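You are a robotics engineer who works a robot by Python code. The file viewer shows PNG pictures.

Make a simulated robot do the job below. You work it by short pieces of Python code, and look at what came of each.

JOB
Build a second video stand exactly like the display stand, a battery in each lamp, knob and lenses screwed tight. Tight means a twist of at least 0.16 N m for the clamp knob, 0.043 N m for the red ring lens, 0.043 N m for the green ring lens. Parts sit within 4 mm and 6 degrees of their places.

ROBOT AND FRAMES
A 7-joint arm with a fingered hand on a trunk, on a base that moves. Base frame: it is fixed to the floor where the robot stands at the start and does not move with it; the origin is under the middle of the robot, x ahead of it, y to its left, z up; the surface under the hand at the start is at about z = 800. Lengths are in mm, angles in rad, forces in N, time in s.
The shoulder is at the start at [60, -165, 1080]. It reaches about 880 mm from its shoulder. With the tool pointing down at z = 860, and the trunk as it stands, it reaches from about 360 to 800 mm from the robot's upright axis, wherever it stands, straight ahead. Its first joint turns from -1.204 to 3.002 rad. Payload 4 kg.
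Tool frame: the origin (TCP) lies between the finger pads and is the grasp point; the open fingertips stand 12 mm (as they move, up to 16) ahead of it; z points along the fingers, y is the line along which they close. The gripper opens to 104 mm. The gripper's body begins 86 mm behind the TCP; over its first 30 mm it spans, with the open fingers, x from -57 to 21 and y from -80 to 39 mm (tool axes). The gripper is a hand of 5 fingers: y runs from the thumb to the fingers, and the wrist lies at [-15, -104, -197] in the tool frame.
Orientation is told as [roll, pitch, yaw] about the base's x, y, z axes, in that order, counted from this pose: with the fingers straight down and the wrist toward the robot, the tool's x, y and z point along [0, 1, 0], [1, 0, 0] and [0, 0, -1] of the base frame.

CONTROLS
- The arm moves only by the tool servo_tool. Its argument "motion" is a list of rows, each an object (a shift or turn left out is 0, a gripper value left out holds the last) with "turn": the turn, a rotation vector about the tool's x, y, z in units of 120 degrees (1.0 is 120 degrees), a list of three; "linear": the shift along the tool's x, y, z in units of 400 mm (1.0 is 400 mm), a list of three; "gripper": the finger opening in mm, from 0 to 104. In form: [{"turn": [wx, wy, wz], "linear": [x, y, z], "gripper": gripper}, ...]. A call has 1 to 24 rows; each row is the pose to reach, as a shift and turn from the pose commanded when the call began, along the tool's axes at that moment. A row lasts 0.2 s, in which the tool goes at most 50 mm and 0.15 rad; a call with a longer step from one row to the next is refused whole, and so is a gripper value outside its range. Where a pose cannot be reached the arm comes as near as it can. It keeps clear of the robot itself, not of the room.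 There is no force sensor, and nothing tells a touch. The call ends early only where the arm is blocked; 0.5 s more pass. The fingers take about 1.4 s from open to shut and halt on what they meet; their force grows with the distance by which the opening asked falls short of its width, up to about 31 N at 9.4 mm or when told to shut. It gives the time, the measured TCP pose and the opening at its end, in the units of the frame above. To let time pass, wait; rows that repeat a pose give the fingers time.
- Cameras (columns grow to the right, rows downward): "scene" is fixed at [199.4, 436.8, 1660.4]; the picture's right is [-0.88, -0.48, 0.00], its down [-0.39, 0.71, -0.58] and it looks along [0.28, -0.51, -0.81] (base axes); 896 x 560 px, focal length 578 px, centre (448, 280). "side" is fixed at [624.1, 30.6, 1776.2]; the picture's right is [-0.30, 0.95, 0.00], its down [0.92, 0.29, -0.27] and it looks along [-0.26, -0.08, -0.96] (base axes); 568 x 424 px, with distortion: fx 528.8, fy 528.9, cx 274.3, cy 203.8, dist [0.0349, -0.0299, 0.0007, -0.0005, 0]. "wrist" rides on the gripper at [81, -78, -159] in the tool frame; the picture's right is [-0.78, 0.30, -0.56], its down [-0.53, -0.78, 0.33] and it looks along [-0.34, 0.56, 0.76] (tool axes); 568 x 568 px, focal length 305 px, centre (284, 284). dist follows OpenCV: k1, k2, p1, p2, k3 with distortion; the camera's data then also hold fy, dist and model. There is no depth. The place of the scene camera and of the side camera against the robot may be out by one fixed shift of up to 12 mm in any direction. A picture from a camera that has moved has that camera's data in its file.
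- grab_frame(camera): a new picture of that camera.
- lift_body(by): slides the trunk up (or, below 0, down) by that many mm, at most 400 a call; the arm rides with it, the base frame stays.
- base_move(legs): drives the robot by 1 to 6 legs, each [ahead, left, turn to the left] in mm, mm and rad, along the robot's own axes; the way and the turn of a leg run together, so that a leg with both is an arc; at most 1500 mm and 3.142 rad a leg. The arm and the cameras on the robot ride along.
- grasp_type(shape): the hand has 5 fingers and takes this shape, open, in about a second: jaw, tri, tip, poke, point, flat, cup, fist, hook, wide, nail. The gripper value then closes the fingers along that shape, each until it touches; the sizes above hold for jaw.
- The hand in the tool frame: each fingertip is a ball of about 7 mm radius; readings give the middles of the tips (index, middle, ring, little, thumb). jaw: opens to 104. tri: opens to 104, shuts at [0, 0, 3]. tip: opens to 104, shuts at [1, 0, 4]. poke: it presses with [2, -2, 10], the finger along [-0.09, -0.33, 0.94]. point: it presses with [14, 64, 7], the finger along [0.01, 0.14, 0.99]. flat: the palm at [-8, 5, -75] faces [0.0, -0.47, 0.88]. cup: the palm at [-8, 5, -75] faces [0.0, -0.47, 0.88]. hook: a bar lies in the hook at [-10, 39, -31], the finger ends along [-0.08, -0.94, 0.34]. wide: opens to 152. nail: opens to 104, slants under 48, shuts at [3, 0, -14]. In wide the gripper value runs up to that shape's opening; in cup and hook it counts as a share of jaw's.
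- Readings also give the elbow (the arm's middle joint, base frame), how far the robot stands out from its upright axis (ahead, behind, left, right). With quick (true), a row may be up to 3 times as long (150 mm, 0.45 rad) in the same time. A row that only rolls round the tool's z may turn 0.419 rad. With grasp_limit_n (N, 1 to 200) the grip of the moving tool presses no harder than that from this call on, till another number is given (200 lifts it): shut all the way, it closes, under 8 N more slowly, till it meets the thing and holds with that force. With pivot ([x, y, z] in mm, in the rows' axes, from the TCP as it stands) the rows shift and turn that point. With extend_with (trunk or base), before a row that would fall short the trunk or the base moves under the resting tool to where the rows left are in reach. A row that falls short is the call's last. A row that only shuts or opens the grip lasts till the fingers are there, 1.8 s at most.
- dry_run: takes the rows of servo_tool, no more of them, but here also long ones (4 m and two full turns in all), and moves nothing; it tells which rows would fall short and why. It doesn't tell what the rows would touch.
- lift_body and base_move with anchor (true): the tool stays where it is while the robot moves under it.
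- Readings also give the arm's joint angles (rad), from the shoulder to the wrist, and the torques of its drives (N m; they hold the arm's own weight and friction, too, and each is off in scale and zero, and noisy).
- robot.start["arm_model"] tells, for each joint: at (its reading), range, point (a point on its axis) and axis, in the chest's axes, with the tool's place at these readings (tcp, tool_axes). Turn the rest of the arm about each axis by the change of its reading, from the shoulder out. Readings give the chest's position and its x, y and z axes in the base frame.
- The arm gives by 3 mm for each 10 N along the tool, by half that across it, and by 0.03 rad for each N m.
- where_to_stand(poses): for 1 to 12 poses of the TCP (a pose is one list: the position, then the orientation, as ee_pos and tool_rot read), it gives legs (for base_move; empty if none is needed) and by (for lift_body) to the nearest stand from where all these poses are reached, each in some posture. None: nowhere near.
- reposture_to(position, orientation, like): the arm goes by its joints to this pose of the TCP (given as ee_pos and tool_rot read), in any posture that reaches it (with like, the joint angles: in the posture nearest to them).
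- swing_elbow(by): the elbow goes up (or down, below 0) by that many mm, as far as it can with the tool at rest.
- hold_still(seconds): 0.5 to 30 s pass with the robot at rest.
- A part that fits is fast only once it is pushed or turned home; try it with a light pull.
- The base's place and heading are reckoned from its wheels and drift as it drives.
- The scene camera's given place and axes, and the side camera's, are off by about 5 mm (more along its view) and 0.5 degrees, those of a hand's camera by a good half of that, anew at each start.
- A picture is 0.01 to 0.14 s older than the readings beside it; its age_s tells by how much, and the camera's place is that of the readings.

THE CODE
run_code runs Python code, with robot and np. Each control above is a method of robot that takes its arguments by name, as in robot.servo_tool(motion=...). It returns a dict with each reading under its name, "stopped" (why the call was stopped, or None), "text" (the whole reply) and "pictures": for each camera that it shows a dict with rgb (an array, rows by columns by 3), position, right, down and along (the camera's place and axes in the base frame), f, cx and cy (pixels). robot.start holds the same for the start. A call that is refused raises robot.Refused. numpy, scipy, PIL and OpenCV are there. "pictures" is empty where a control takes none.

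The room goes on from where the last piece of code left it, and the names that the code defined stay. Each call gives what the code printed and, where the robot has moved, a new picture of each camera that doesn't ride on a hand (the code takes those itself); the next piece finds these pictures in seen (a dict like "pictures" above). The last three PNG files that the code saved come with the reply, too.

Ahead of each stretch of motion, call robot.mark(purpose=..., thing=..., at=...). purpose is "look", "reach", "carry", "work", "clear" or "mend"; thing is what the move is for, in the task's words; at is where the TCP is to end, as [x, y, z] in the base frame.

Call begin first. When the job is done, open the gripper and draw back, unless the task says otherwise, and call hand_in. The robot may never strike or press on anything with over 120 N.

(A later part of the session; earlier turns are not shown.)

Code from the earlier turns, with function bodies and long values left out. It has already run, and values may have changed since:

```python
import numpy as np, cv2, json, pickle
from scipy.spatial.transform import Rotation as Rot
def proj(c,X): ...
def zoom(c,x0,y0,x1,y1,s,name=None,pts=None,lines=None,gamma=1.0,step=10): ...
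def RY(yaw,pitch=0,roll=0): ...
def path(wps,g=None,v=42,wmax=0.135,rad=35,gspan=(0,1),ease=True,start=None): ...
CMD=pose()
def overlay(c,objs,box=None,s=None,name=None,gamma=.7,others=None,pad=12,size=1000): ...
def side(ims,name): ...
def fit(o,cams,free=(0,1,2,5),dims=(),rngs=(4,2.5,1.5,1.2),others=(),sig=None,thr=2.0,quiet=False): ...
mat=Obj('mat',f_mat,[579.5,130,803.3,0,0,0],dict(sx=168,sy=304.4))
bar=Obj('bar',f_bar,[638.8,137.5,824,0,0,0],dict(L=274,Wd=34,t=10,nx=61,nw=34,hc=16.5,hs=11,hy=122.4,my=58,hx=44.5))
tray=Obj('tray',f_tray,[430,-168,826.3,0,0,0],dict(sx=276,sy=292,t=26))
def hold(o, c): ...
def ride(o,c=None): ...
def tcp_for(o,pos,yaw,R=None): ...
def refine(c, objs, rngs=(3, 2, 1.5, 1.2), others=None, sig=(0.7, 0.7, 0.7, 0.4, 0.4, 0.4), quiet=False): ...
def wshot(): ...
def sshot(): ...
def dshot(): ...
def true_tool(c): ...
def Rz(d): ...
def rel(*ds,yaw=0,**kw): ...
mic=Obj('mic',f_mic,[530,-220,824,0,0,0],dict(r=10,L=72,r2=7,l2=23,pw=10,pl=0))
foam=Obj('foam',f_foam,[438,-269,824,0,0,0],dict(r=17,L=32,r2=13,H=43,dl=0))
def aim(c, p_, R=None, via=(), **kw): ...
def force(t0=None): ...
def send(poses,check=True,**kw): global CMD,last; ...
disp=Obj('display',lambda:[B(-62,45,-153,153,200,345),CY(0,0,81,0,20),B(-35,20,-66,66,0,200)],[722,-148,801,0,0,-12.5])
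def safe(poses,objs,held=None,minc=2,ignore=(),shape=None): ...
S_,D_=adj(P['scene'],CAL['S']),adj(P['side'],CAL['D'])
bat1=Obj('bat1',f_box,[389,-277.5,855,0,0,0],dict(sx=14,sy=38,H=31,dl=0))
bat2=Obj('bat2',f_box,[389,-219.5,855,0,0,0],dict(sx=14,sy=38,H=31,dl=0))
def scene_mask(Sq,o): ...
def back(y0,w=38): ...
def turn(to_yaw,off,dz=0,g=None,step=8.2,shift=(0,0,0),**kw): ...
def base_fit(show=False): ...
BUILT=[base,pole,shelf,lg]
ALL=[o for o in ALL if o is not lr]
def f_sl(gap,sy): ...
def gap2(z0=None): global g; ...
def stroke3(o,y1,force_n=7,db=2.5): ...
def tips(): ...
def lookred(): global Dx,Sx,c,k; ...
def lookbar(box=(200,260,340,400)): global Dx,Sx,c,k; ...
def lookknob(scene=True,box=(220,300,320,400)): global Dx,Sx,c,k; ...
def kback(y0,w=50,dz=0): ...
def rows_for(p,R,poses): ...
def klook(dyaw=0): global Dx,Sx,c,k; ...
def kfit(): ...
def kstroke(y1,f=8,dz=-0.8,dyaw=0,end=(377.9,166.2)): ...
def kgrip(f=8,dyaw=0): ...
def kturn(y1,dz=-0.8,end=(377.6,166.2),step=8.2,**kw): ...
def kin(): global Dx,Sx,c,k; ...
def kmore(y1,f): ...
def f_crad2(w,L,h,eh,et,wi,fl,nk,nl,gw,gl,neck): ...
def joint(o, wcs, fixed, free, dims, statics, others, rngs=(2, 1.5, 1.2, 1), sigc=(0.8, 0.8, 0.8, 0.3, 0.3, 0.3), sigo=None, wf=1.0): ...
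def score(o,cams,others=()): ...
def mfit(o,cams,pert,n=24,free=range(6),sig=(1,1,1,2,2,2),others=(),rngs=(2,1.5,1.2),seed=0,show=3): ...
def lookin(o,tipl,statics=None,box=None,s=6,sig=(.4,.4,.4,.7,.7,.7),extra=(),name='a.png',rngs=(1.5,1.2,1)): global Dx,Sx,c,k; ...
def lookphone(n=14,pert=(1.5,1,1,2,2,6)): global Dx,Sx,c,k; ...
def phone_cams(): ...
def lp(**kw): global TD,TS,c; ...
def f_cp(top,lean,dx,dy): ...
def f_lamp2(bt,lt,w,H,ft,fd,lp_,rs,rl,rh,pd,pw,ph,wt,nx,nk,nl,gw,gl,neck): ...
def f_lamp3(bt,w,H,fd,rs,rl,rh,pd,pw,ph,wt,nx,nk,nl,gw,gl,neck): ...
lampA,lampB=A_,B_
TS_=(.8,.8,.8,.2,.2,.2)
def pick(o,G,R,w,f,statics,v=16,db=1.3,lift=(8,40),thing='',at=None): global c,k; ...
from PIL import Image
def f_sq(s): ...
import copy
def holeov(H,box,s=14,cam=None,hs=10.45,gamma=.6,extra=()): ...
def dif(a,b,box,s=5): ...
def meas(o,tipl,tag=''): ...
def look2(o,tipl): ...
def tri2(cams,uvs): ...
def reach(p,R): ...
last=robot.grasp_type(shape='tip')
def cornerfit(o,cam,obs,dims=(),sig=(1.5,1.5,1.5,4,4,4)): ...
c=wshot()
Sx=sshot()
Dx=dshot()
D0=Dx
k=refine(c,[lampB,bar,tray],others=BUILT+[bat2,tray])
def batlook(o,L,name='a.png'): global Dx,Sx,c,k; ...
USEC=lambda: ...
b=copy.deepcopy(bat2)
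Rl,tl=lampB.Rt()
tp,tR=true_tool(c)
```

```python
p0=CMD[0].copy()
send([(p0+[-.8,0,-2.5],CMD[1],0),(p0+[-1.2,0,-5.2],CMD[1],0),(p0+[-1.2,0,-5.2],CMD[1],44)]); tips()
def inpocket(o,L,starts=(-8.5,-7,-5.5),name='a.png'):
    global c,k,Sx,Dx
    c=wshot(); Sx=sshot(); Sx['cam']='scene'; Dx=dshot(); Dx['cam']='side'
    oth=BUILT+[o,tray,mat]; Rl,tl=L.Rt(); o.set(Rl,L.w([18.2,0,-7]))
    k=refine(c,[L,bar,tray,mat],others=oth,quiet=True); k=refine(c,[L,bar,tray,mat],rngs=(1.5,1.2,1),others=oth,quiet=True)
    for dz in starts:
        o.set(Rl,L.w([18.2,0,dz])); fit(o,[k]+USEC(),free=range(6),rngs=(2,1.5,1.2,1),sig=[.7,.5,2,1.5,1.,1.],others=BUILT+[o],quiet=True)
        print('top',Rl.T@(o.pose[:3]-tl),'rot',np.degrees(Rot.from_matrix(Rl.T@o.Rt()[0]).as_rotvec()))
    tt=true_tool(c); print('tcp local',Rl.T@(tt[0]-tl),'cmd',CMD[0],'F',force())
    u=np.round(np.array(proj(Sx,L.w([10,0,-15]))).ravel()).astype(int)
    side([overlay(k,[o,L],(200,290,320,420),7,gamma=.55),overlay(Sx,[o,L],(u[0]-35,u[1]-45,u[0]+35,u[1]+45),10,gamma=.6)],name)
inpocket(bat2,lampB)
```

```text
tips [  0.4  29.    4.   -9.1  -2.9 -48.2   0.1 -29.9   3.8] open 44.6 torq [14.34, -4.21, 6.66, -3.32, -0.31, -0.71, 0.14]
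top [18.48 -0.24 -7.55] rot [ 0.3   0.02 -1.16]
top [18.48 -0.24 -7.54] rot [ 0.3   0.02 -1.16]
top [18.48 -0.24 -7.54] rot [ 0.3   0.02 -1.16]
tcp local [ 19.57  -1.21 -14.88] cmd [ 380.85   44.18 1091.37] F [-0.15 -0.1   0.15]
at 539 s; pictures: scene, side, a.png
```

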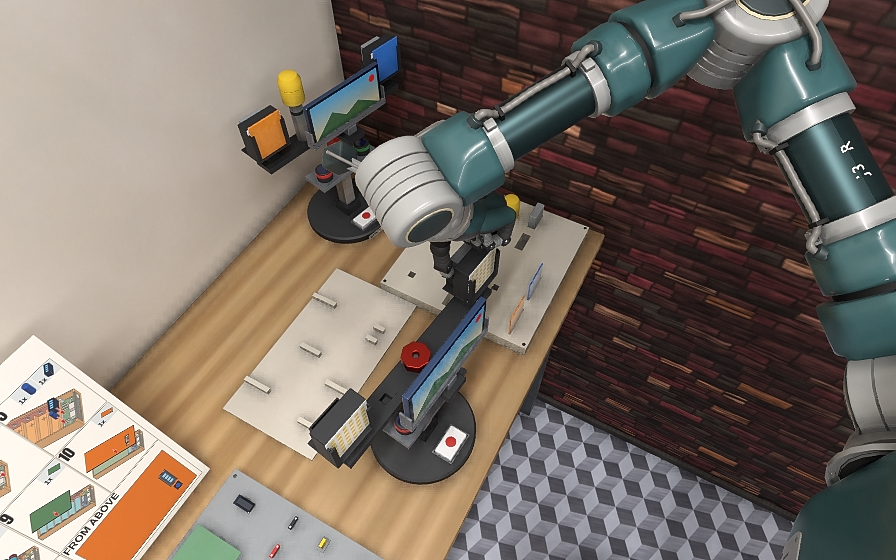

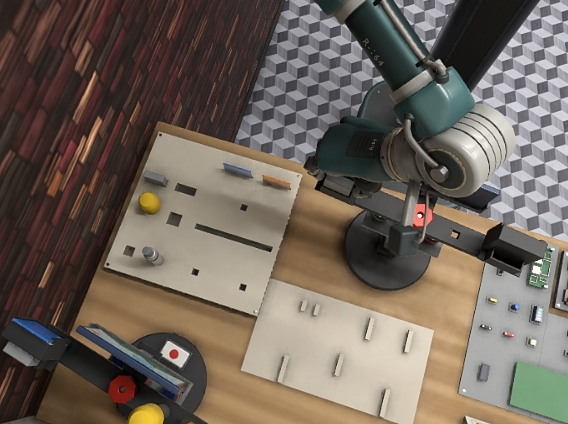

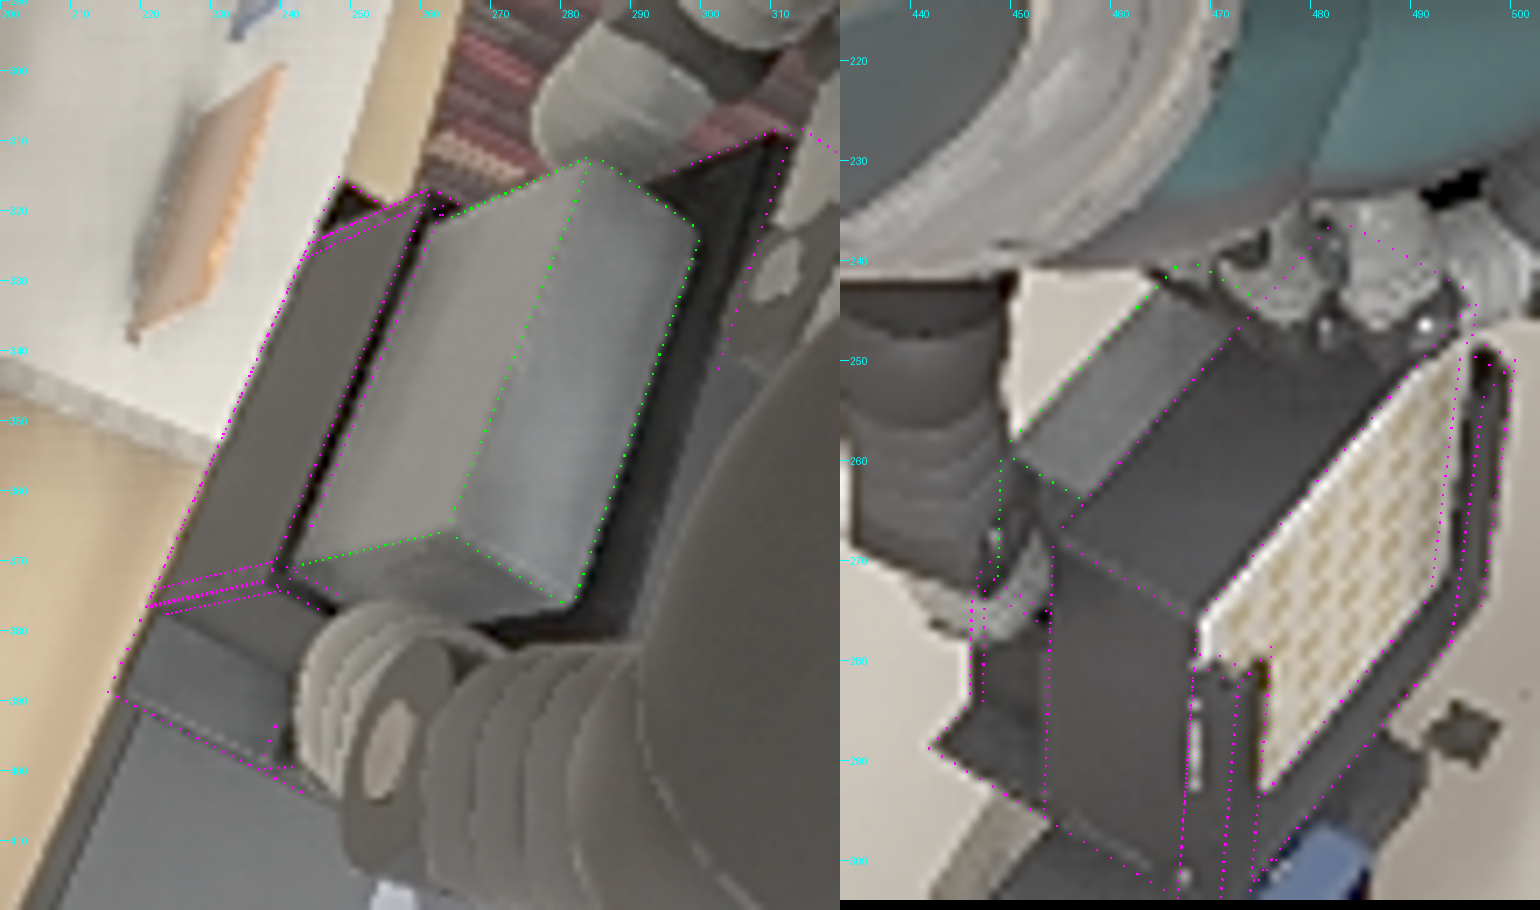

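```python
print(disp.pose,disp.dims)
S_['cam']='scene'; D_['cam']='side'
dl={}
for sgn in (1,-1):
    L=copy.deepcopy(lampB); L.name='dl%d'%sgn
    R_d=Rz(disp.pose[5]); L.set(R_d,np.array([disp.pose[0],disp.pose[1],1103.2])+R_d@[0,sgn*121.9,0]); dl[sgn]=L
u=[np.round(np.array(proj(cm,dl[s].w([5,0,-25]))).ravel()).astype(int) for cm,s in((Sx,1),(Sx,-1),(Dx,-1))]
print(u)
side([overlay(cm,[dl[s]],(max(0,v[0]-35),v[1]-40,max(0,v[0]-35)+70,v[1]+40),9,gamma=.6) for (cm,s),v in zip(((Sx,1),(Sx,-1),(Dx,-1)),u)],'a.png')
```

```text
[ 722.  -148.   801.     0.     0.   -12.5] {}
[array([262, 129]), array([379,  55]), array([ 31, 343])]
at 539 s; pictures: a.png
```

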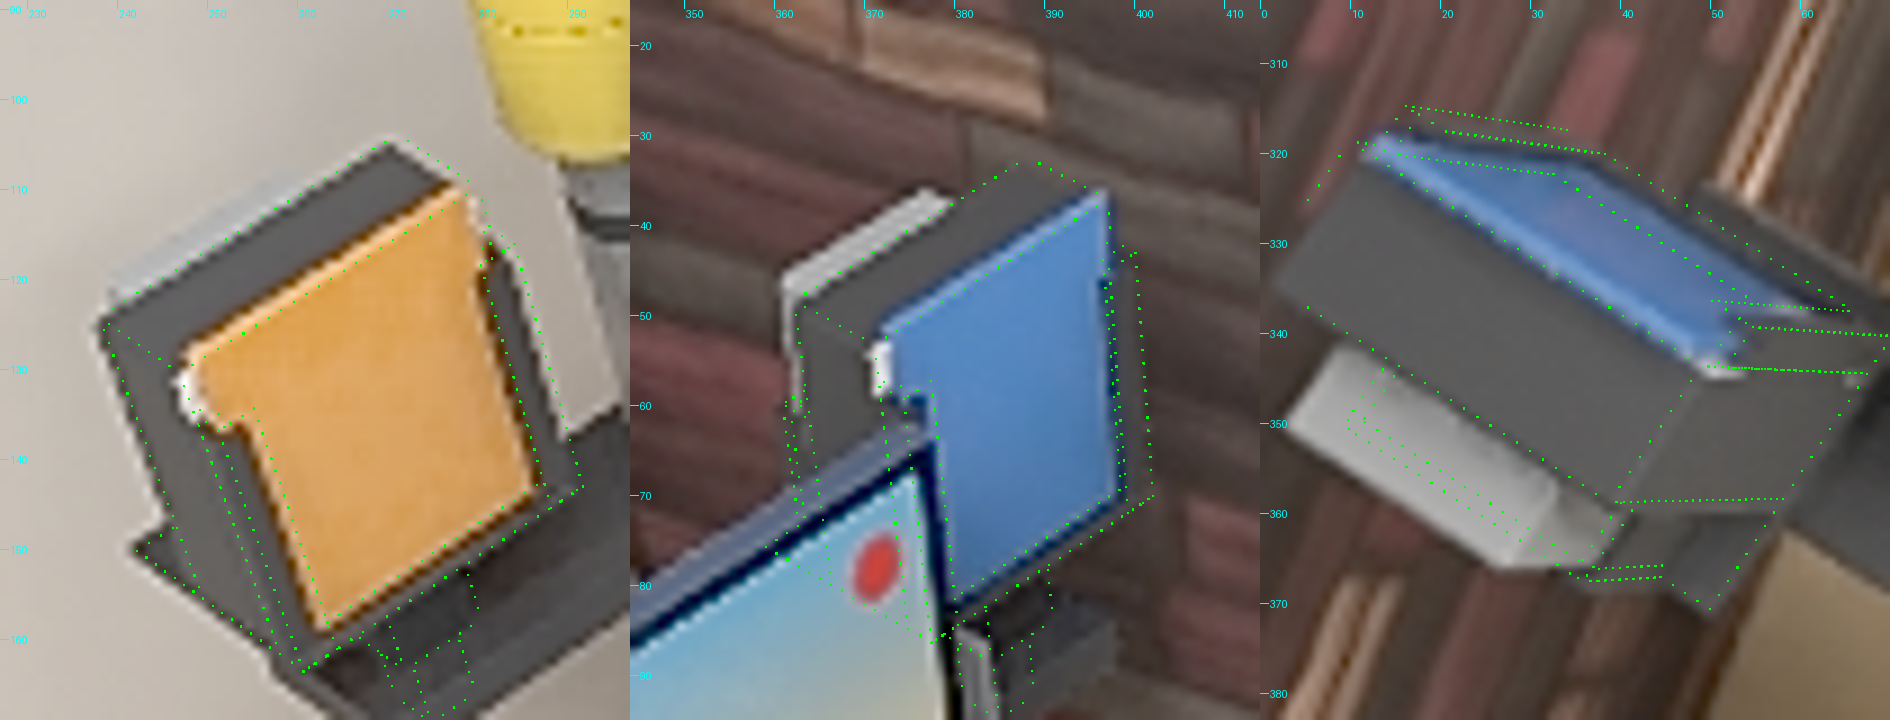

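```python
def relfit(cam,s,d0):
    L=copy.deepcopy(dl[s]); L.pose[:2]+=d0
    fl=copy.deepcopy(bat2); fl.name='fl'; fl.dims.update(sx=2.2,sy=54,H=58); fl.set(L.Rt()[0],L.w([-12.4,0,2]))
    b=copy.deepcopy(bat2); b.set(L.Rt()[0],L.w([18.2,0,-7]))
    for it in range(2):
        fit(L,[cam],free=[0,1,5],rngs=(2.5,2,1.5,1.2) if it==0 else (1.2,1),sig=[3,3,2],others=[L,b,fl],quiet=True)
        fl.set(L.Rt()[0],L.w([-12.4,0,2])); b.set(L.Rt()[0],L.w([18.2,0,-7]))
    return L,b,fl
Ls,bs,fs=relfit(Dx,-1,np.array([.5,-1.5]))
L2,b2,f2=relfit(Sx,-1,np.array([0,0.]))
L3,b3,f3=relfit(Sx,1,np.array([0,0.]))
for L,b,fl,cam in((Ls,bs,fs,Dx),(L2,b2,f2,Sx),(L3,b3,f3,Sx)):
    Rl,tl=L.Rt()
    fit(b,[cam],free=[2],rngs=(2,1.5,1.2,1),sig=[3],others=[L,b,fl],quiet=True); fit(fl,[cam],free=[2],rngs=(2,1.5,1.2,1),sig=[3],others=[L,b,fl],quiet=True)
    print(L.pose,'bat',Rl.T@(b.pose[:3]-tl),'filter',Rl.T@(fl.pose[:3]-tl))
side([overlay(cm,ob,(max(0,v[0]-35),v[1]-40,max(0,v[0]-35)+70,v[1]+40),9,gamma=.6) for (cm,ob),v in zip(((Sx,[L3,b3,f3]),(Sx,[L2,b2,f2]),(Dx,[Ls,bs,fs])),u)],'a.png')
```

```text
[ 695.66 -268.07 1103.2     0.      0.    -10.11] bat [18.2   0.   -3.03] filter [-12.4   -0.     2.56]
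[ 695.65 -264.55 1103.2     0.      0.    -11.09] bat [18.2  -0.   -5.87] filter [-12.4   -0.     2.87]
[ 748.4   -27.24 1103.2     0.      0.    -12.94] bat [18.2  -0.   -6.05] filter [-12.4   -0.     3.26]
at 539 s; pictures: a.png
```

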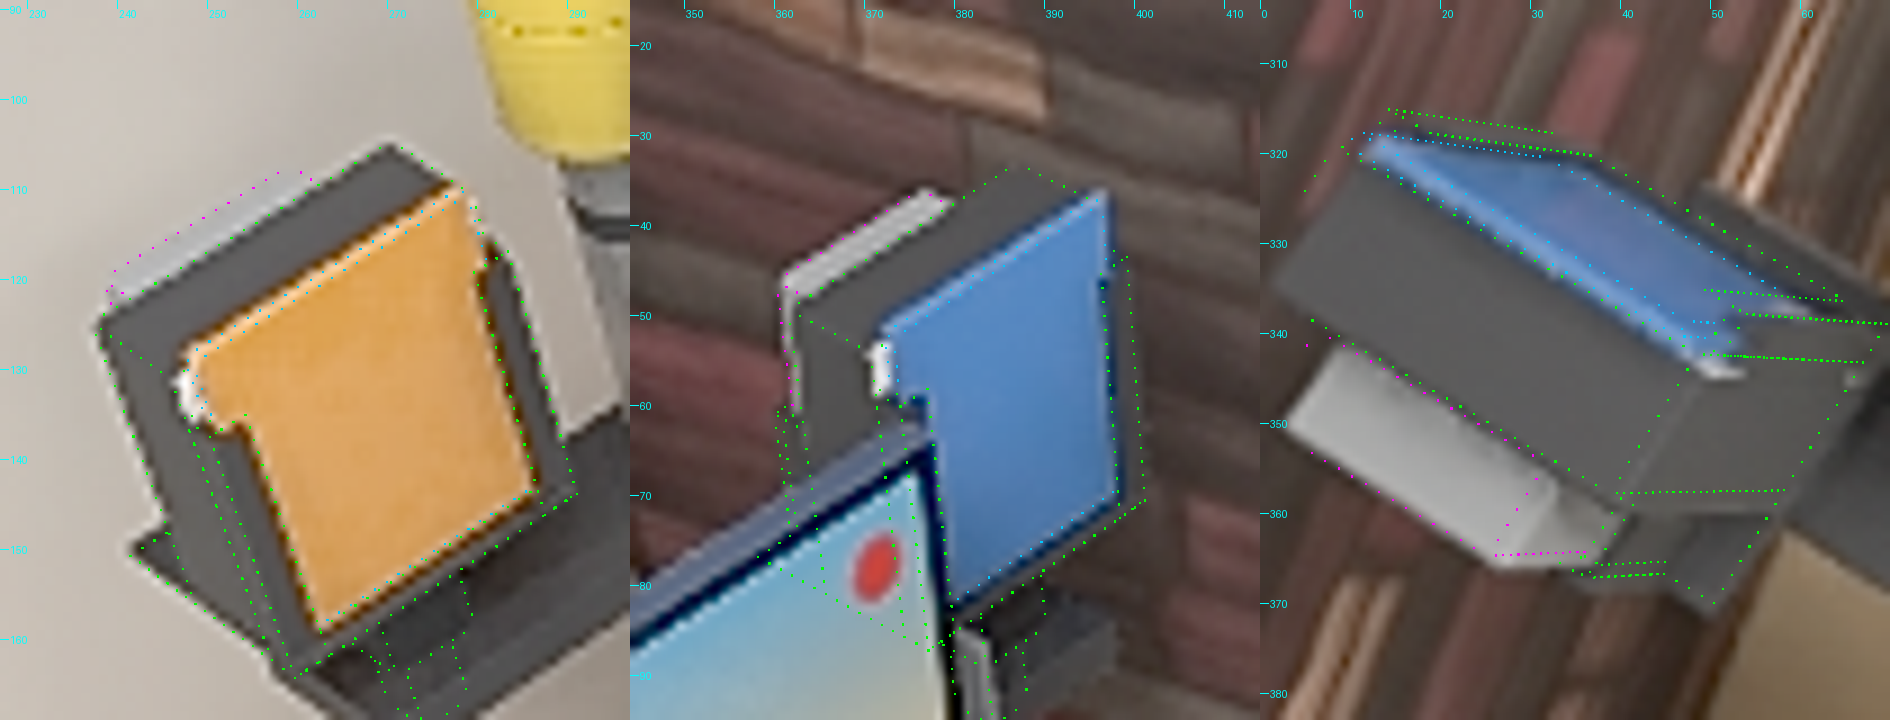

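```python
robot.mark(purpose='work',thing='battery',at=[383.0,44.5,1107.0])
p0=CMD[0].copy()+[0,1,0]; R=CMD[1]
send([(p0+[0,0,8],R,44),(p0+[0,0,18],R,44),(p0+[0,0,25],R,44),(p0+[0,0,25],R,0)],grasp_limit_n=10); tips()
inpocket(bat2,lampB,starts=(-7.5,),name='b.png')
```

```text
tips [  2.    5.6   4.   -9.1  -2.9 -48.2   0.1  -6.1   4.2] open 0.0 torq [14.22, -4.12, 6.46, -3.5, -0.33, -0.71, 0.14]
top [18.69 -0.02 -7.21] rot [-1.33  1.5  -0.91]
tcp local [19.72  0.36 11.25] cmd [ 380.85   45.18 1116.37] F [-0.57  0.35  0.52]
at 544 s; pictures: scene, side, b.png
```

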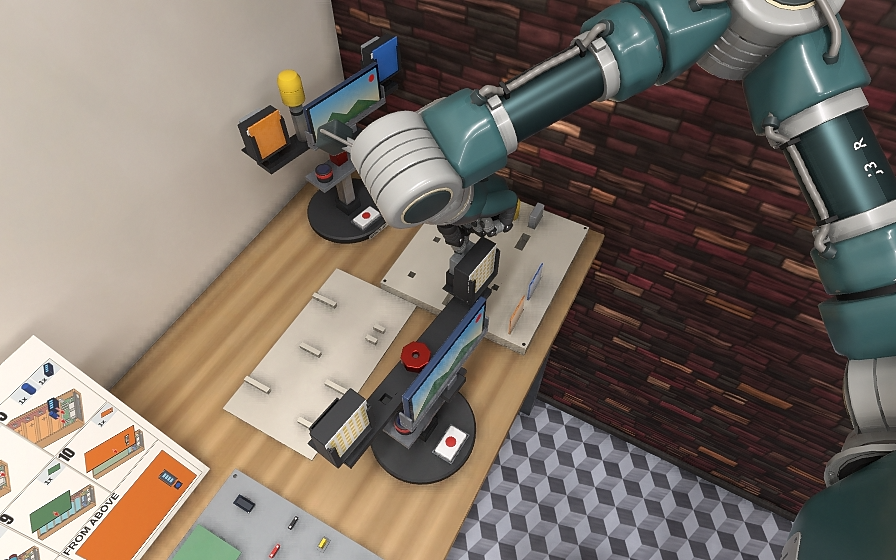

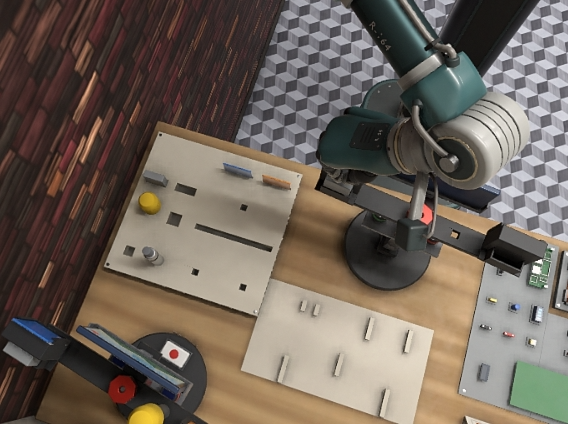

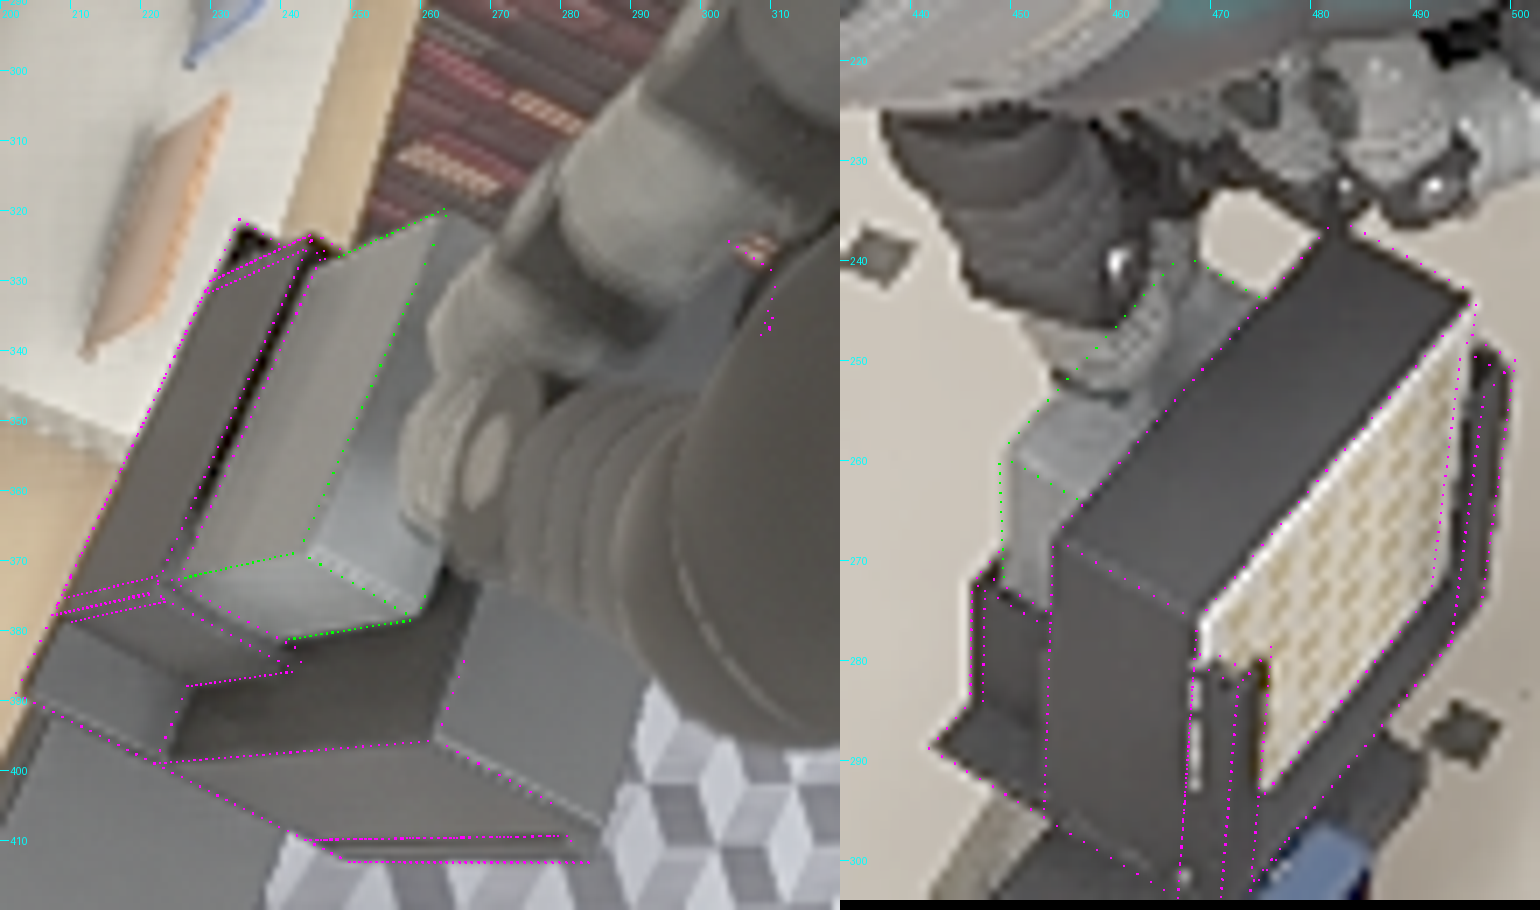

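```python
rel((-.6,0,-7),(-.6,0,-16.5),v=3.5); tips()
inpocket(bat2,lampB,starts=(-7.5,-9.5),name='a.png'); print('knob',dif(D0,Dx,(480,215,550,280)))
```

```text
t 545.4 pos [ 383.6   44.  1107.8] rpy [ -0.52   0.4  -96.72] | meas-cmd [ 3.35 -1.18  7.93] [-0.33 -0.13  0.04] | open 0.0 elbow [187.8, -92.7, 1382.3]
   tips [  0.7   5.3   3.8  -8.9  -2.5 -53.9  -2.1  -4.6   3.2] open 0.0 torq [6.79, -4.7, 3.31, -1.5, 1.01, 1.14, -0.06]
top [19.06  0.05 -6.97] rot [-1.61  2.26 -1.12]
top [18.53 -0.34 -8.48] rot [-0.28  0.52 -1.14]
tcp local [19.74  0.17  2.87] cmd [ 380.25   45.18 1099.87] F [-1.2  -2.39 17.7 ]
knob (-0.27, 0.01, 0.96)
at 545 s; pictures: scene, side, a.png
```

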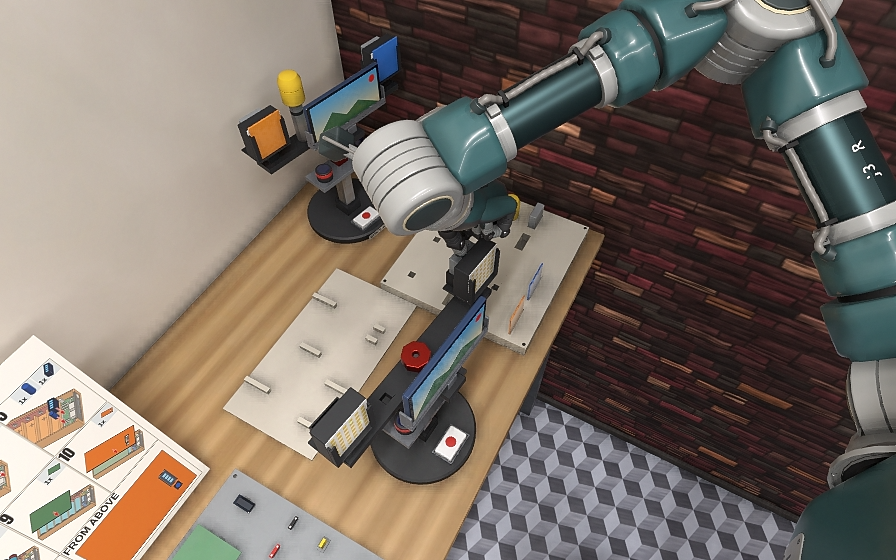

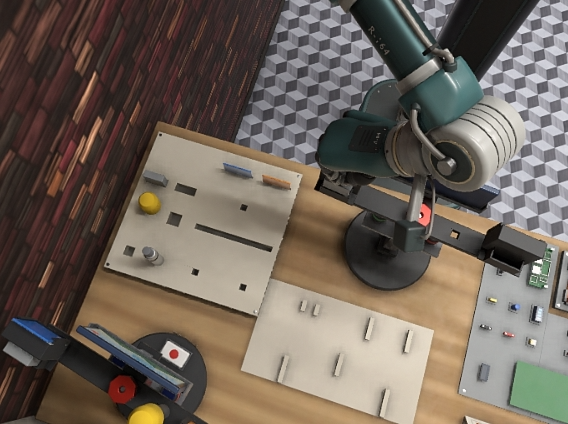

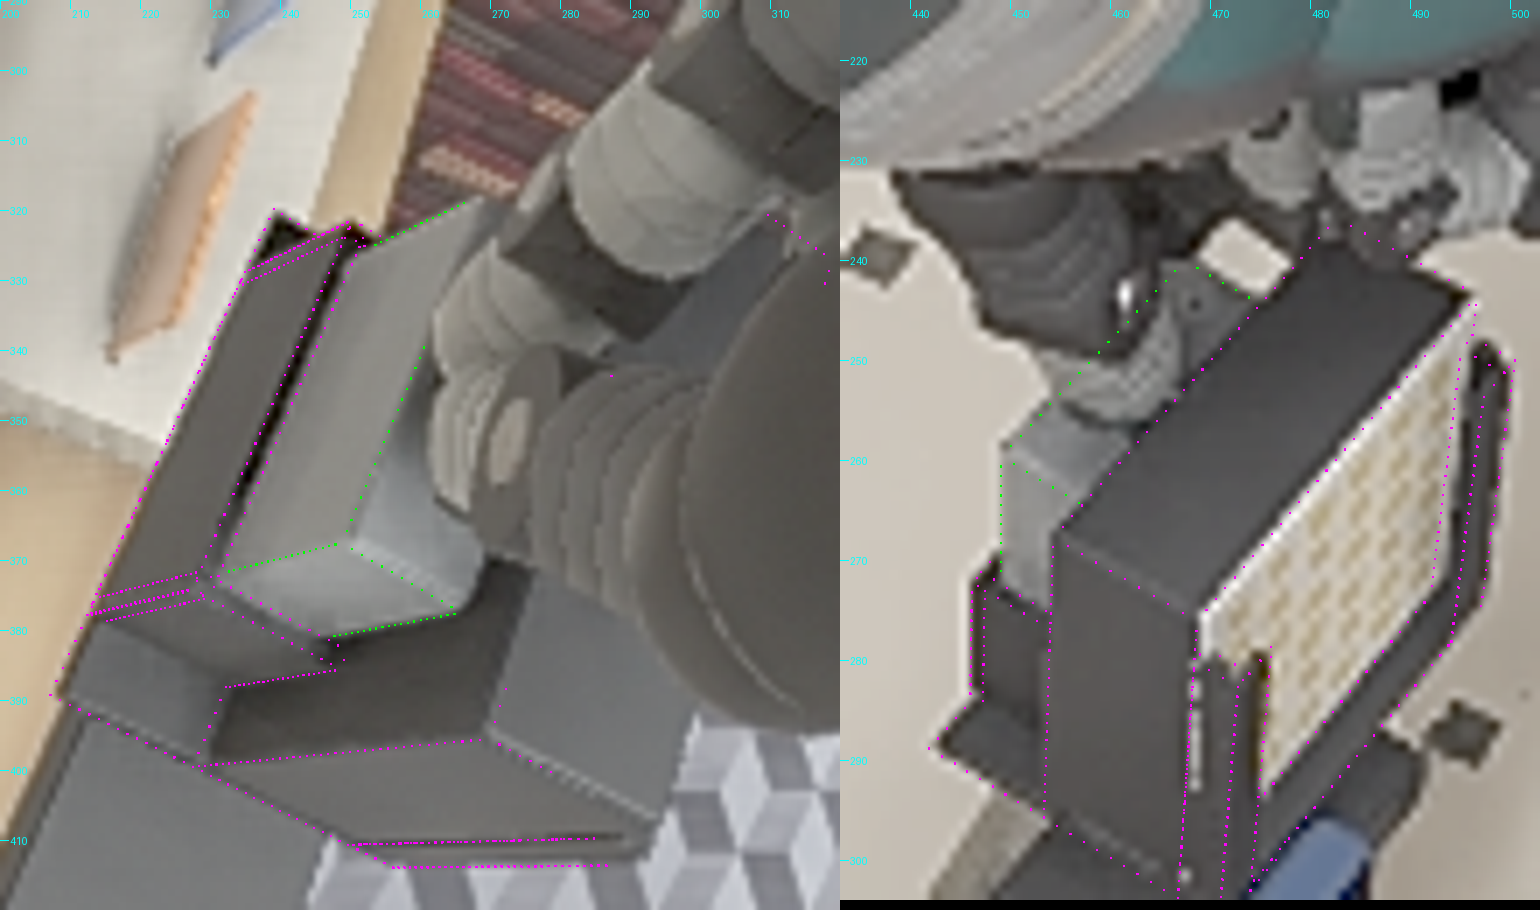

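```python
bat2.set(lampB.Rt()[0],lampB.w([18.4,0,-7.4])); BUILT.append(bat2)
robot.mark(purpose='reach',thing='battery',at=[391.5,-277.0,852.6])
Rg=RY(-90); e=np.array([-1.4,-1,-1.8])
G1=np.array([390.3+1.4,-277.4,852.4])
bat1.dims.update(sx=13.38,sy=37.52,H=30); bat1.pose[2]=853.8
ps=path([(CMD[0]+[1,0,40],CMD[1]),(np.array([400,-110,1120.]),RY(-93)),(np.array([393,-262,960.]),Rg),(G1-e+[0,0,60],Rg),(G1-e+[0,0,22],Rg)],g=46,gspan=(.2,.7),v=36,rad=25)
safe(ps,ALL+BUILT+[disp],ignore=('bat2','lampB'))
send(ps); tips()
c=wshot(); Sx=sshot(); Sx['cam']='scene'; Dx=dshot(); Dx['cam']='side'
k=refine(c,[tray,bat1,foam,mic],others=ALL,sig=TS_); print(true_tool(c)[0],CMD[0]); WB2=c
b=copy.deepcopy(bat2); Rl,tl=lampB.Rt(); fit(b,[Sx,Dx],free=range(6),rngs=(1.5,1.2,1),sig=[1,1,2,1,1,1],others=[o for o in BUILT if o is not bat2]+[b]); print(Rl.T@(b.pose[:3]-tl))
side([overlay(k,[bat1,tray,foam],(170,270,330,420),6),zoom(c,170,270,330,420,6,gamma=.7)],'a.png')
```

```text
16 rows; clearance {'lampB': (-1.6, 'th', 0), 'bat2': (-1.3, 'th', 0), 'bat1': (14.6, 'tip', 15)}
   tips [  0.5  30.5   4.6  -8.9  -3.4 -47.4   0.1 -30.7   2.9] open 45.7 torq [12.52, -1.6, 6.78, -1.82, -0.6, -0.48, 0.15]
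dp [-1.58  0.37 -0.74  0.   -0.24 -0.01] [('tray', 43), ('bat1', 157), ('foam', 231)]
[ 393.   -274.87  873.97] [ 393.1 -276.4  876.2]
bat2 [ 381.91   44.71 1096.97    0.07   -0.44   -7.59] {'sx': 13.38, 'sy': 37.52, 'H': 50.08, 'dl': 0.0} sd [0.14 0.17 0.31 0.41 0.95 0.63] [('sc', 43, 0.11), ('si', 90, 0.14)]
[18.65  0.08 -6.36]
at 549 s; pictures: scene, side, a.png
```

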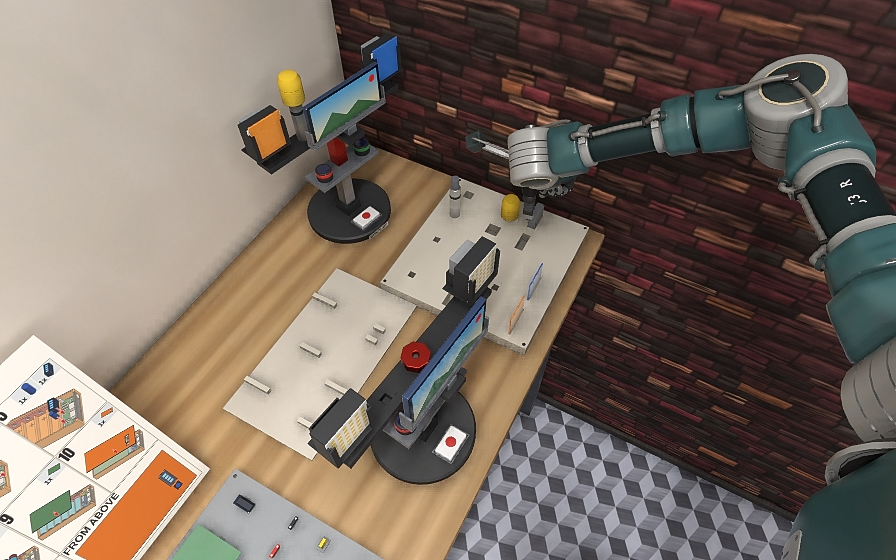

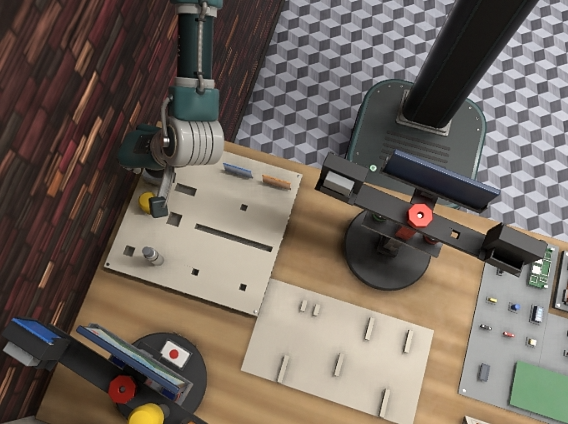

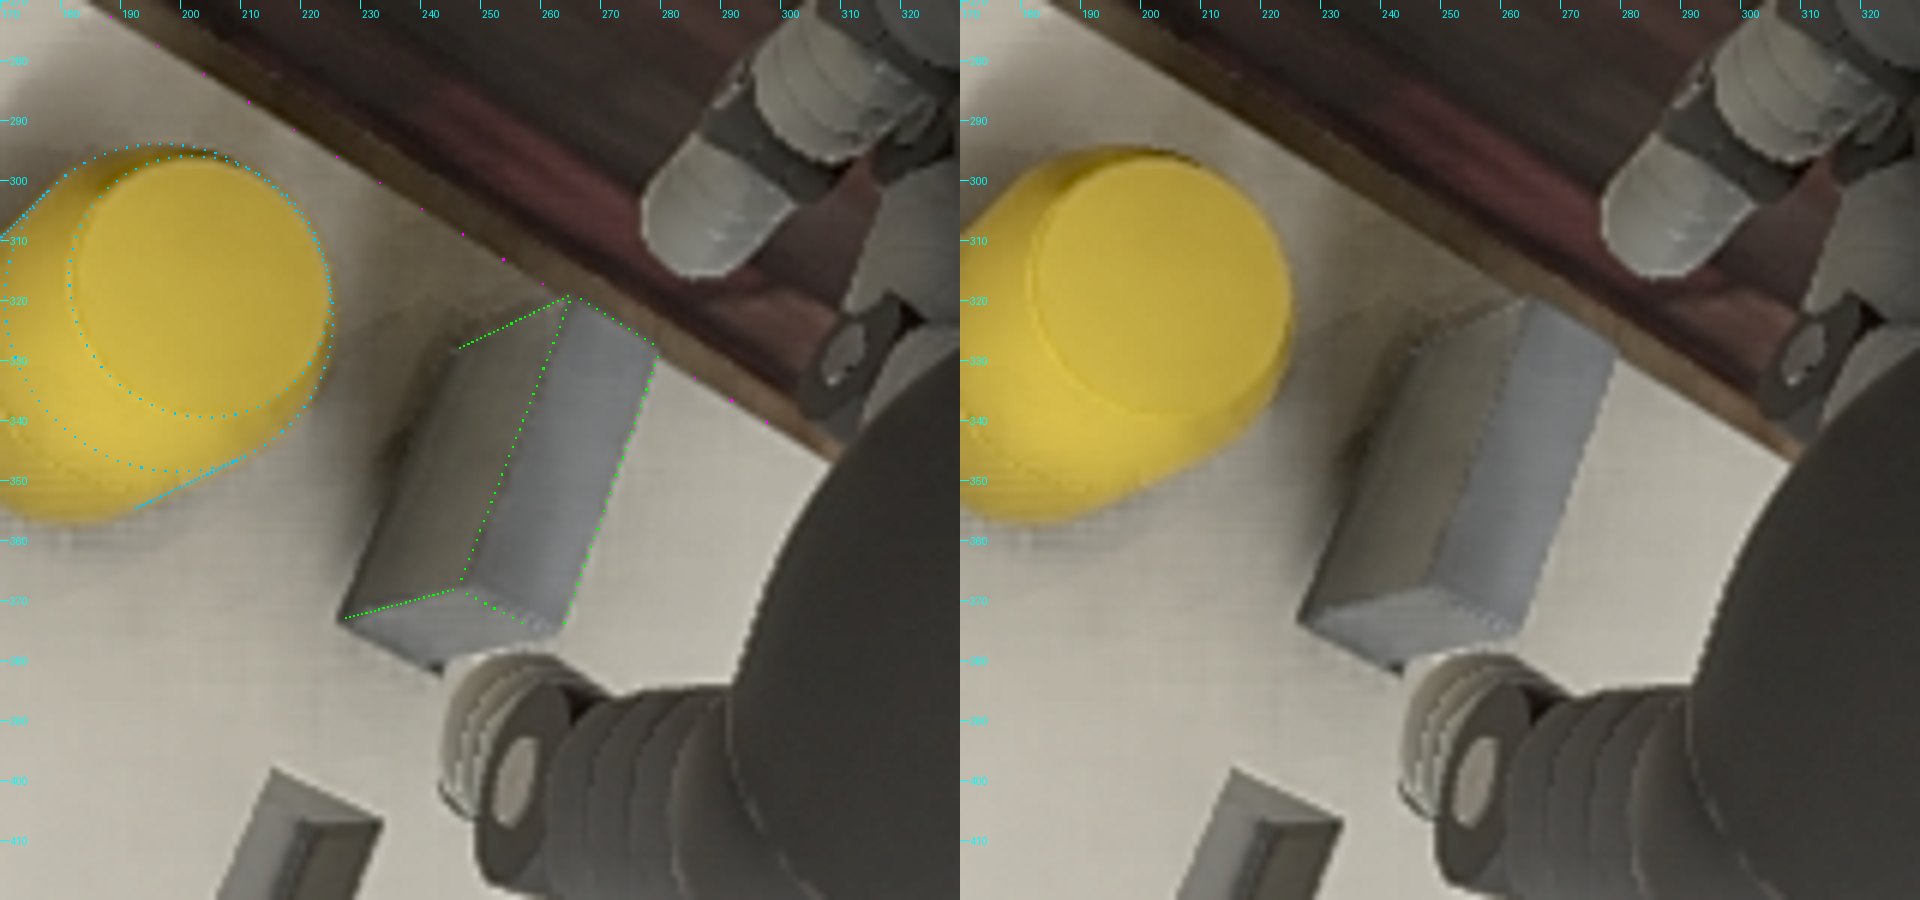

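```python
ALL.remove(bat1)
aim(c,G1,RY(-90),via=[(G1+[0,0,13],RY(-90))],v=9)
c=wshot(); k=refine(c,[tray,bat1,foam],others=ALL+[bat1],sig=TS_); tt=true_tool(c); d=G1-tt[0]; print('left',d)
assert np.linalg.norm(d)<3.5
p=CMD[0]+(d if np.linalg.norm(d)>.8 else 0)
send([(p,CMD[1],42),(p,CMD[1],0)],grasp_limit_n=10); tips()
robot.mark(purpose='carry',thing='battery',at=[411.0,285.0,1094.0])
c=wshot(); k=refine(c,[tray,foam],others=ALL+[bat1],sig=TS_,quiet=True); hold(bat1,c)
rel((0,0,8),(0,2,42),v=12); tips()
c=wshot(); Sx=sshot(); Sx['cam']='scene'; k=refine(c,[tray,foam],others=ALL+[bat1],sig=TS_); bat1.dims['H']=50.08; ride(bat1,c)
fit(bat1,[k],free=range(6),rngs=(2.5,2,1.5,1.2,1),sig=[.5,.4,.5,2,2,2],others=ALL); hold(bat1,c)
side([overlay(k,[bat1,tray,foam],(200,280,330,410),7)],'a.png')
```

```text
t 550.2 pos [ 393.2 -277.   855.4] rpy [ -0.23  -0.11 -89.73] | meas-cmd [1.4  1.93 0.77] [0.16 0.39 0.04] | open 45.7 elbow [103.2, -210.4, 1217.4]
dp [-1.63 -0.7  -0.4   0.   -0.08 -0.06] [('tray', 42), ('bat1', 170), ('foam', 240)]
left [ 0.12  0.82 -1.88]
   tips [  1.7  22.8   4.1  -9.2  -3.7 -52.1   0.1 -25.    2.2] open 34.3 torq [11.99, -1.48, 6.39, -2.08, -0.52, -0.37, 0.13]
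in hand bat1 [-0.91 -0.87 -2.14] [ 0.18 -0.02 89.72]
 t 552.8 pos [ 393.1 -274.7  892.2] rpy [ -0.23  -0.11 -89.73] | meas-cmd [ 1.18  1.41 -2.55] [0.16 0.39 0.04] | open 34.2 elbow [91.1, -216.6, 1232.5]
   tips [  0.   22.5   4.9  -8.9  -2.4 -58.7   0.2 -24.    2.2] open 34.2 torq [11.75, -2.41, 7.0, -2.04, -0.58, -0.46, 0.12]
dp [-1.06  0.46 -0.58 -0.   -0.16 -0.  ] [('tray', 43), ('foam', 215)]
bat1 [ 390.39 -274.18  893.44   -0.25    0.6     0.75] {'sx': 13.38, 'sy': 37.52, 'H': 50.08, 'dl': 0.0} sd [0.26 0.35 0.49 0.44 0.22 0.33] [('wr', 177, 0.13)]
in hand bat1 [-1.21 -0.96 -2.02] [-0.11  0.56 90.48]
at 553 s; pictures: scene, side, a.png
```

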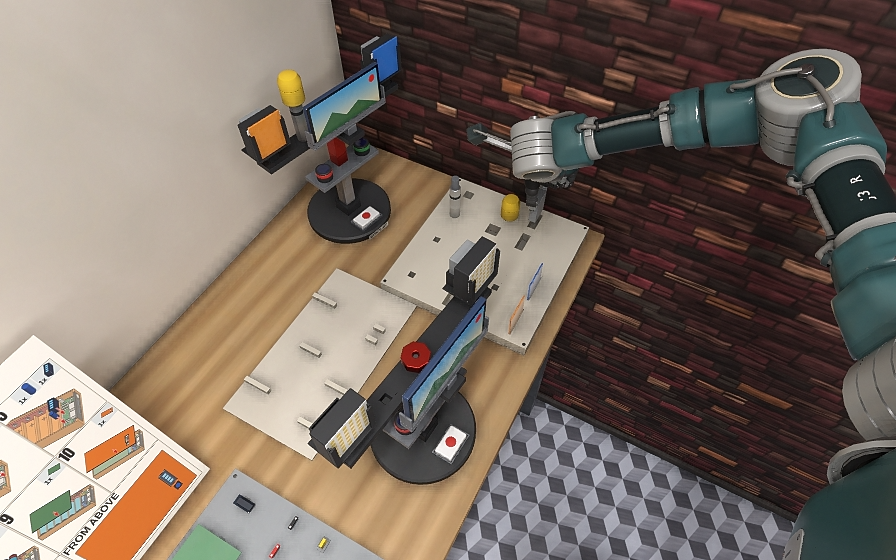

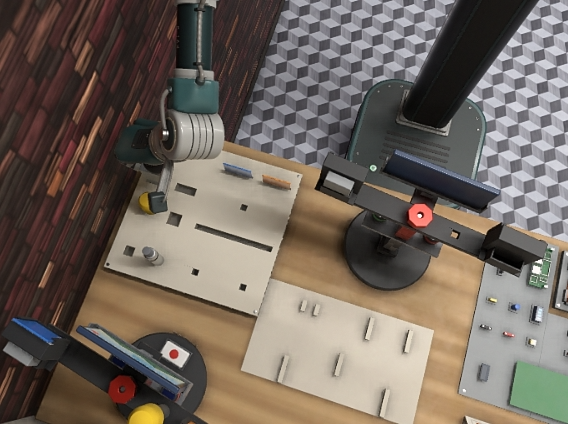

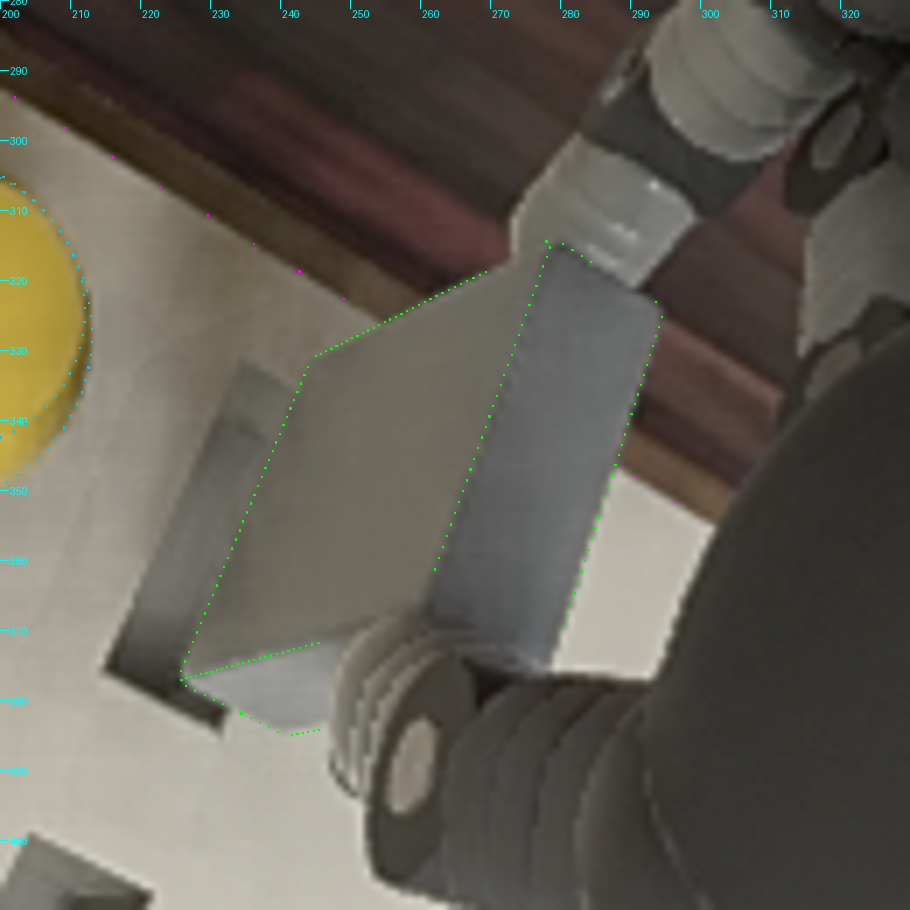

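```python
lampA.pose=np.array([392.3,287.7,1103.1,-.3,-.5,-8.2])
pk=lampA.w([18.2+4,0,-24]); print(pk)
P,R=tcp_for(bat1,[pk[0],pk[1],pk[2]+50.1],-8.2)
tp,tR=true_tool(c); eR=tR@c['cmd'][1].T
e=np.array([1.5,-1,-2.4]); Pc=P-e; Rc=eR.T@R
ps=path([(np.array([400,-250,1010.]),CMD[1]),(np.array([430,-70,1145.]),Rz(4)@Rc),(np.array([440,180,1155.]),Rz(1)@Rc),(Pc+[12,-10,16],Rc),(Pc,Rc)],v=40)
safe(ps,ALL+BUILT+[disp],held=bat1)
send(ps); TQ0=np.array(last['joint torques']); print(last['joint angles'])
USEC=lambda:[]
batlook(bat1,lampA); D0=Dx
Image.fromarray(c['rgb']).resize((1136,1136),Image.LANCZOS).save('b.png')
```

```text
[ 414.46  284.38 1079.29]
19 rows; clearance {'foam': (24.1, 'held', 0), 'lampA': (4.0, 'held', 18)}
[2.077, -0.023, -2.028, 1.248, 1.986, -1.955, 2.787]
top [20.18 -2.25 22.95] foot [ 20.23  -2.33 -27.13] rot [-0.1  -0.06  0.56] inhand [-0.9  -1.29 -2.17] 
 tcp [ 412.49  281.32 1124.08] cmd [ 414.03  284.24 1129.79] F [-0. -0. -0.]
   tips [  0.   22.5   4.9  -8.9  -2.4 -58.7   0.2 -24.    2.2] open 34.4 torq [16.6, 2.11, 5.7, -3.94, -0.23, -0.72, 0.12]
at 557 s; pictures: scene, side, a.png, b.png
```

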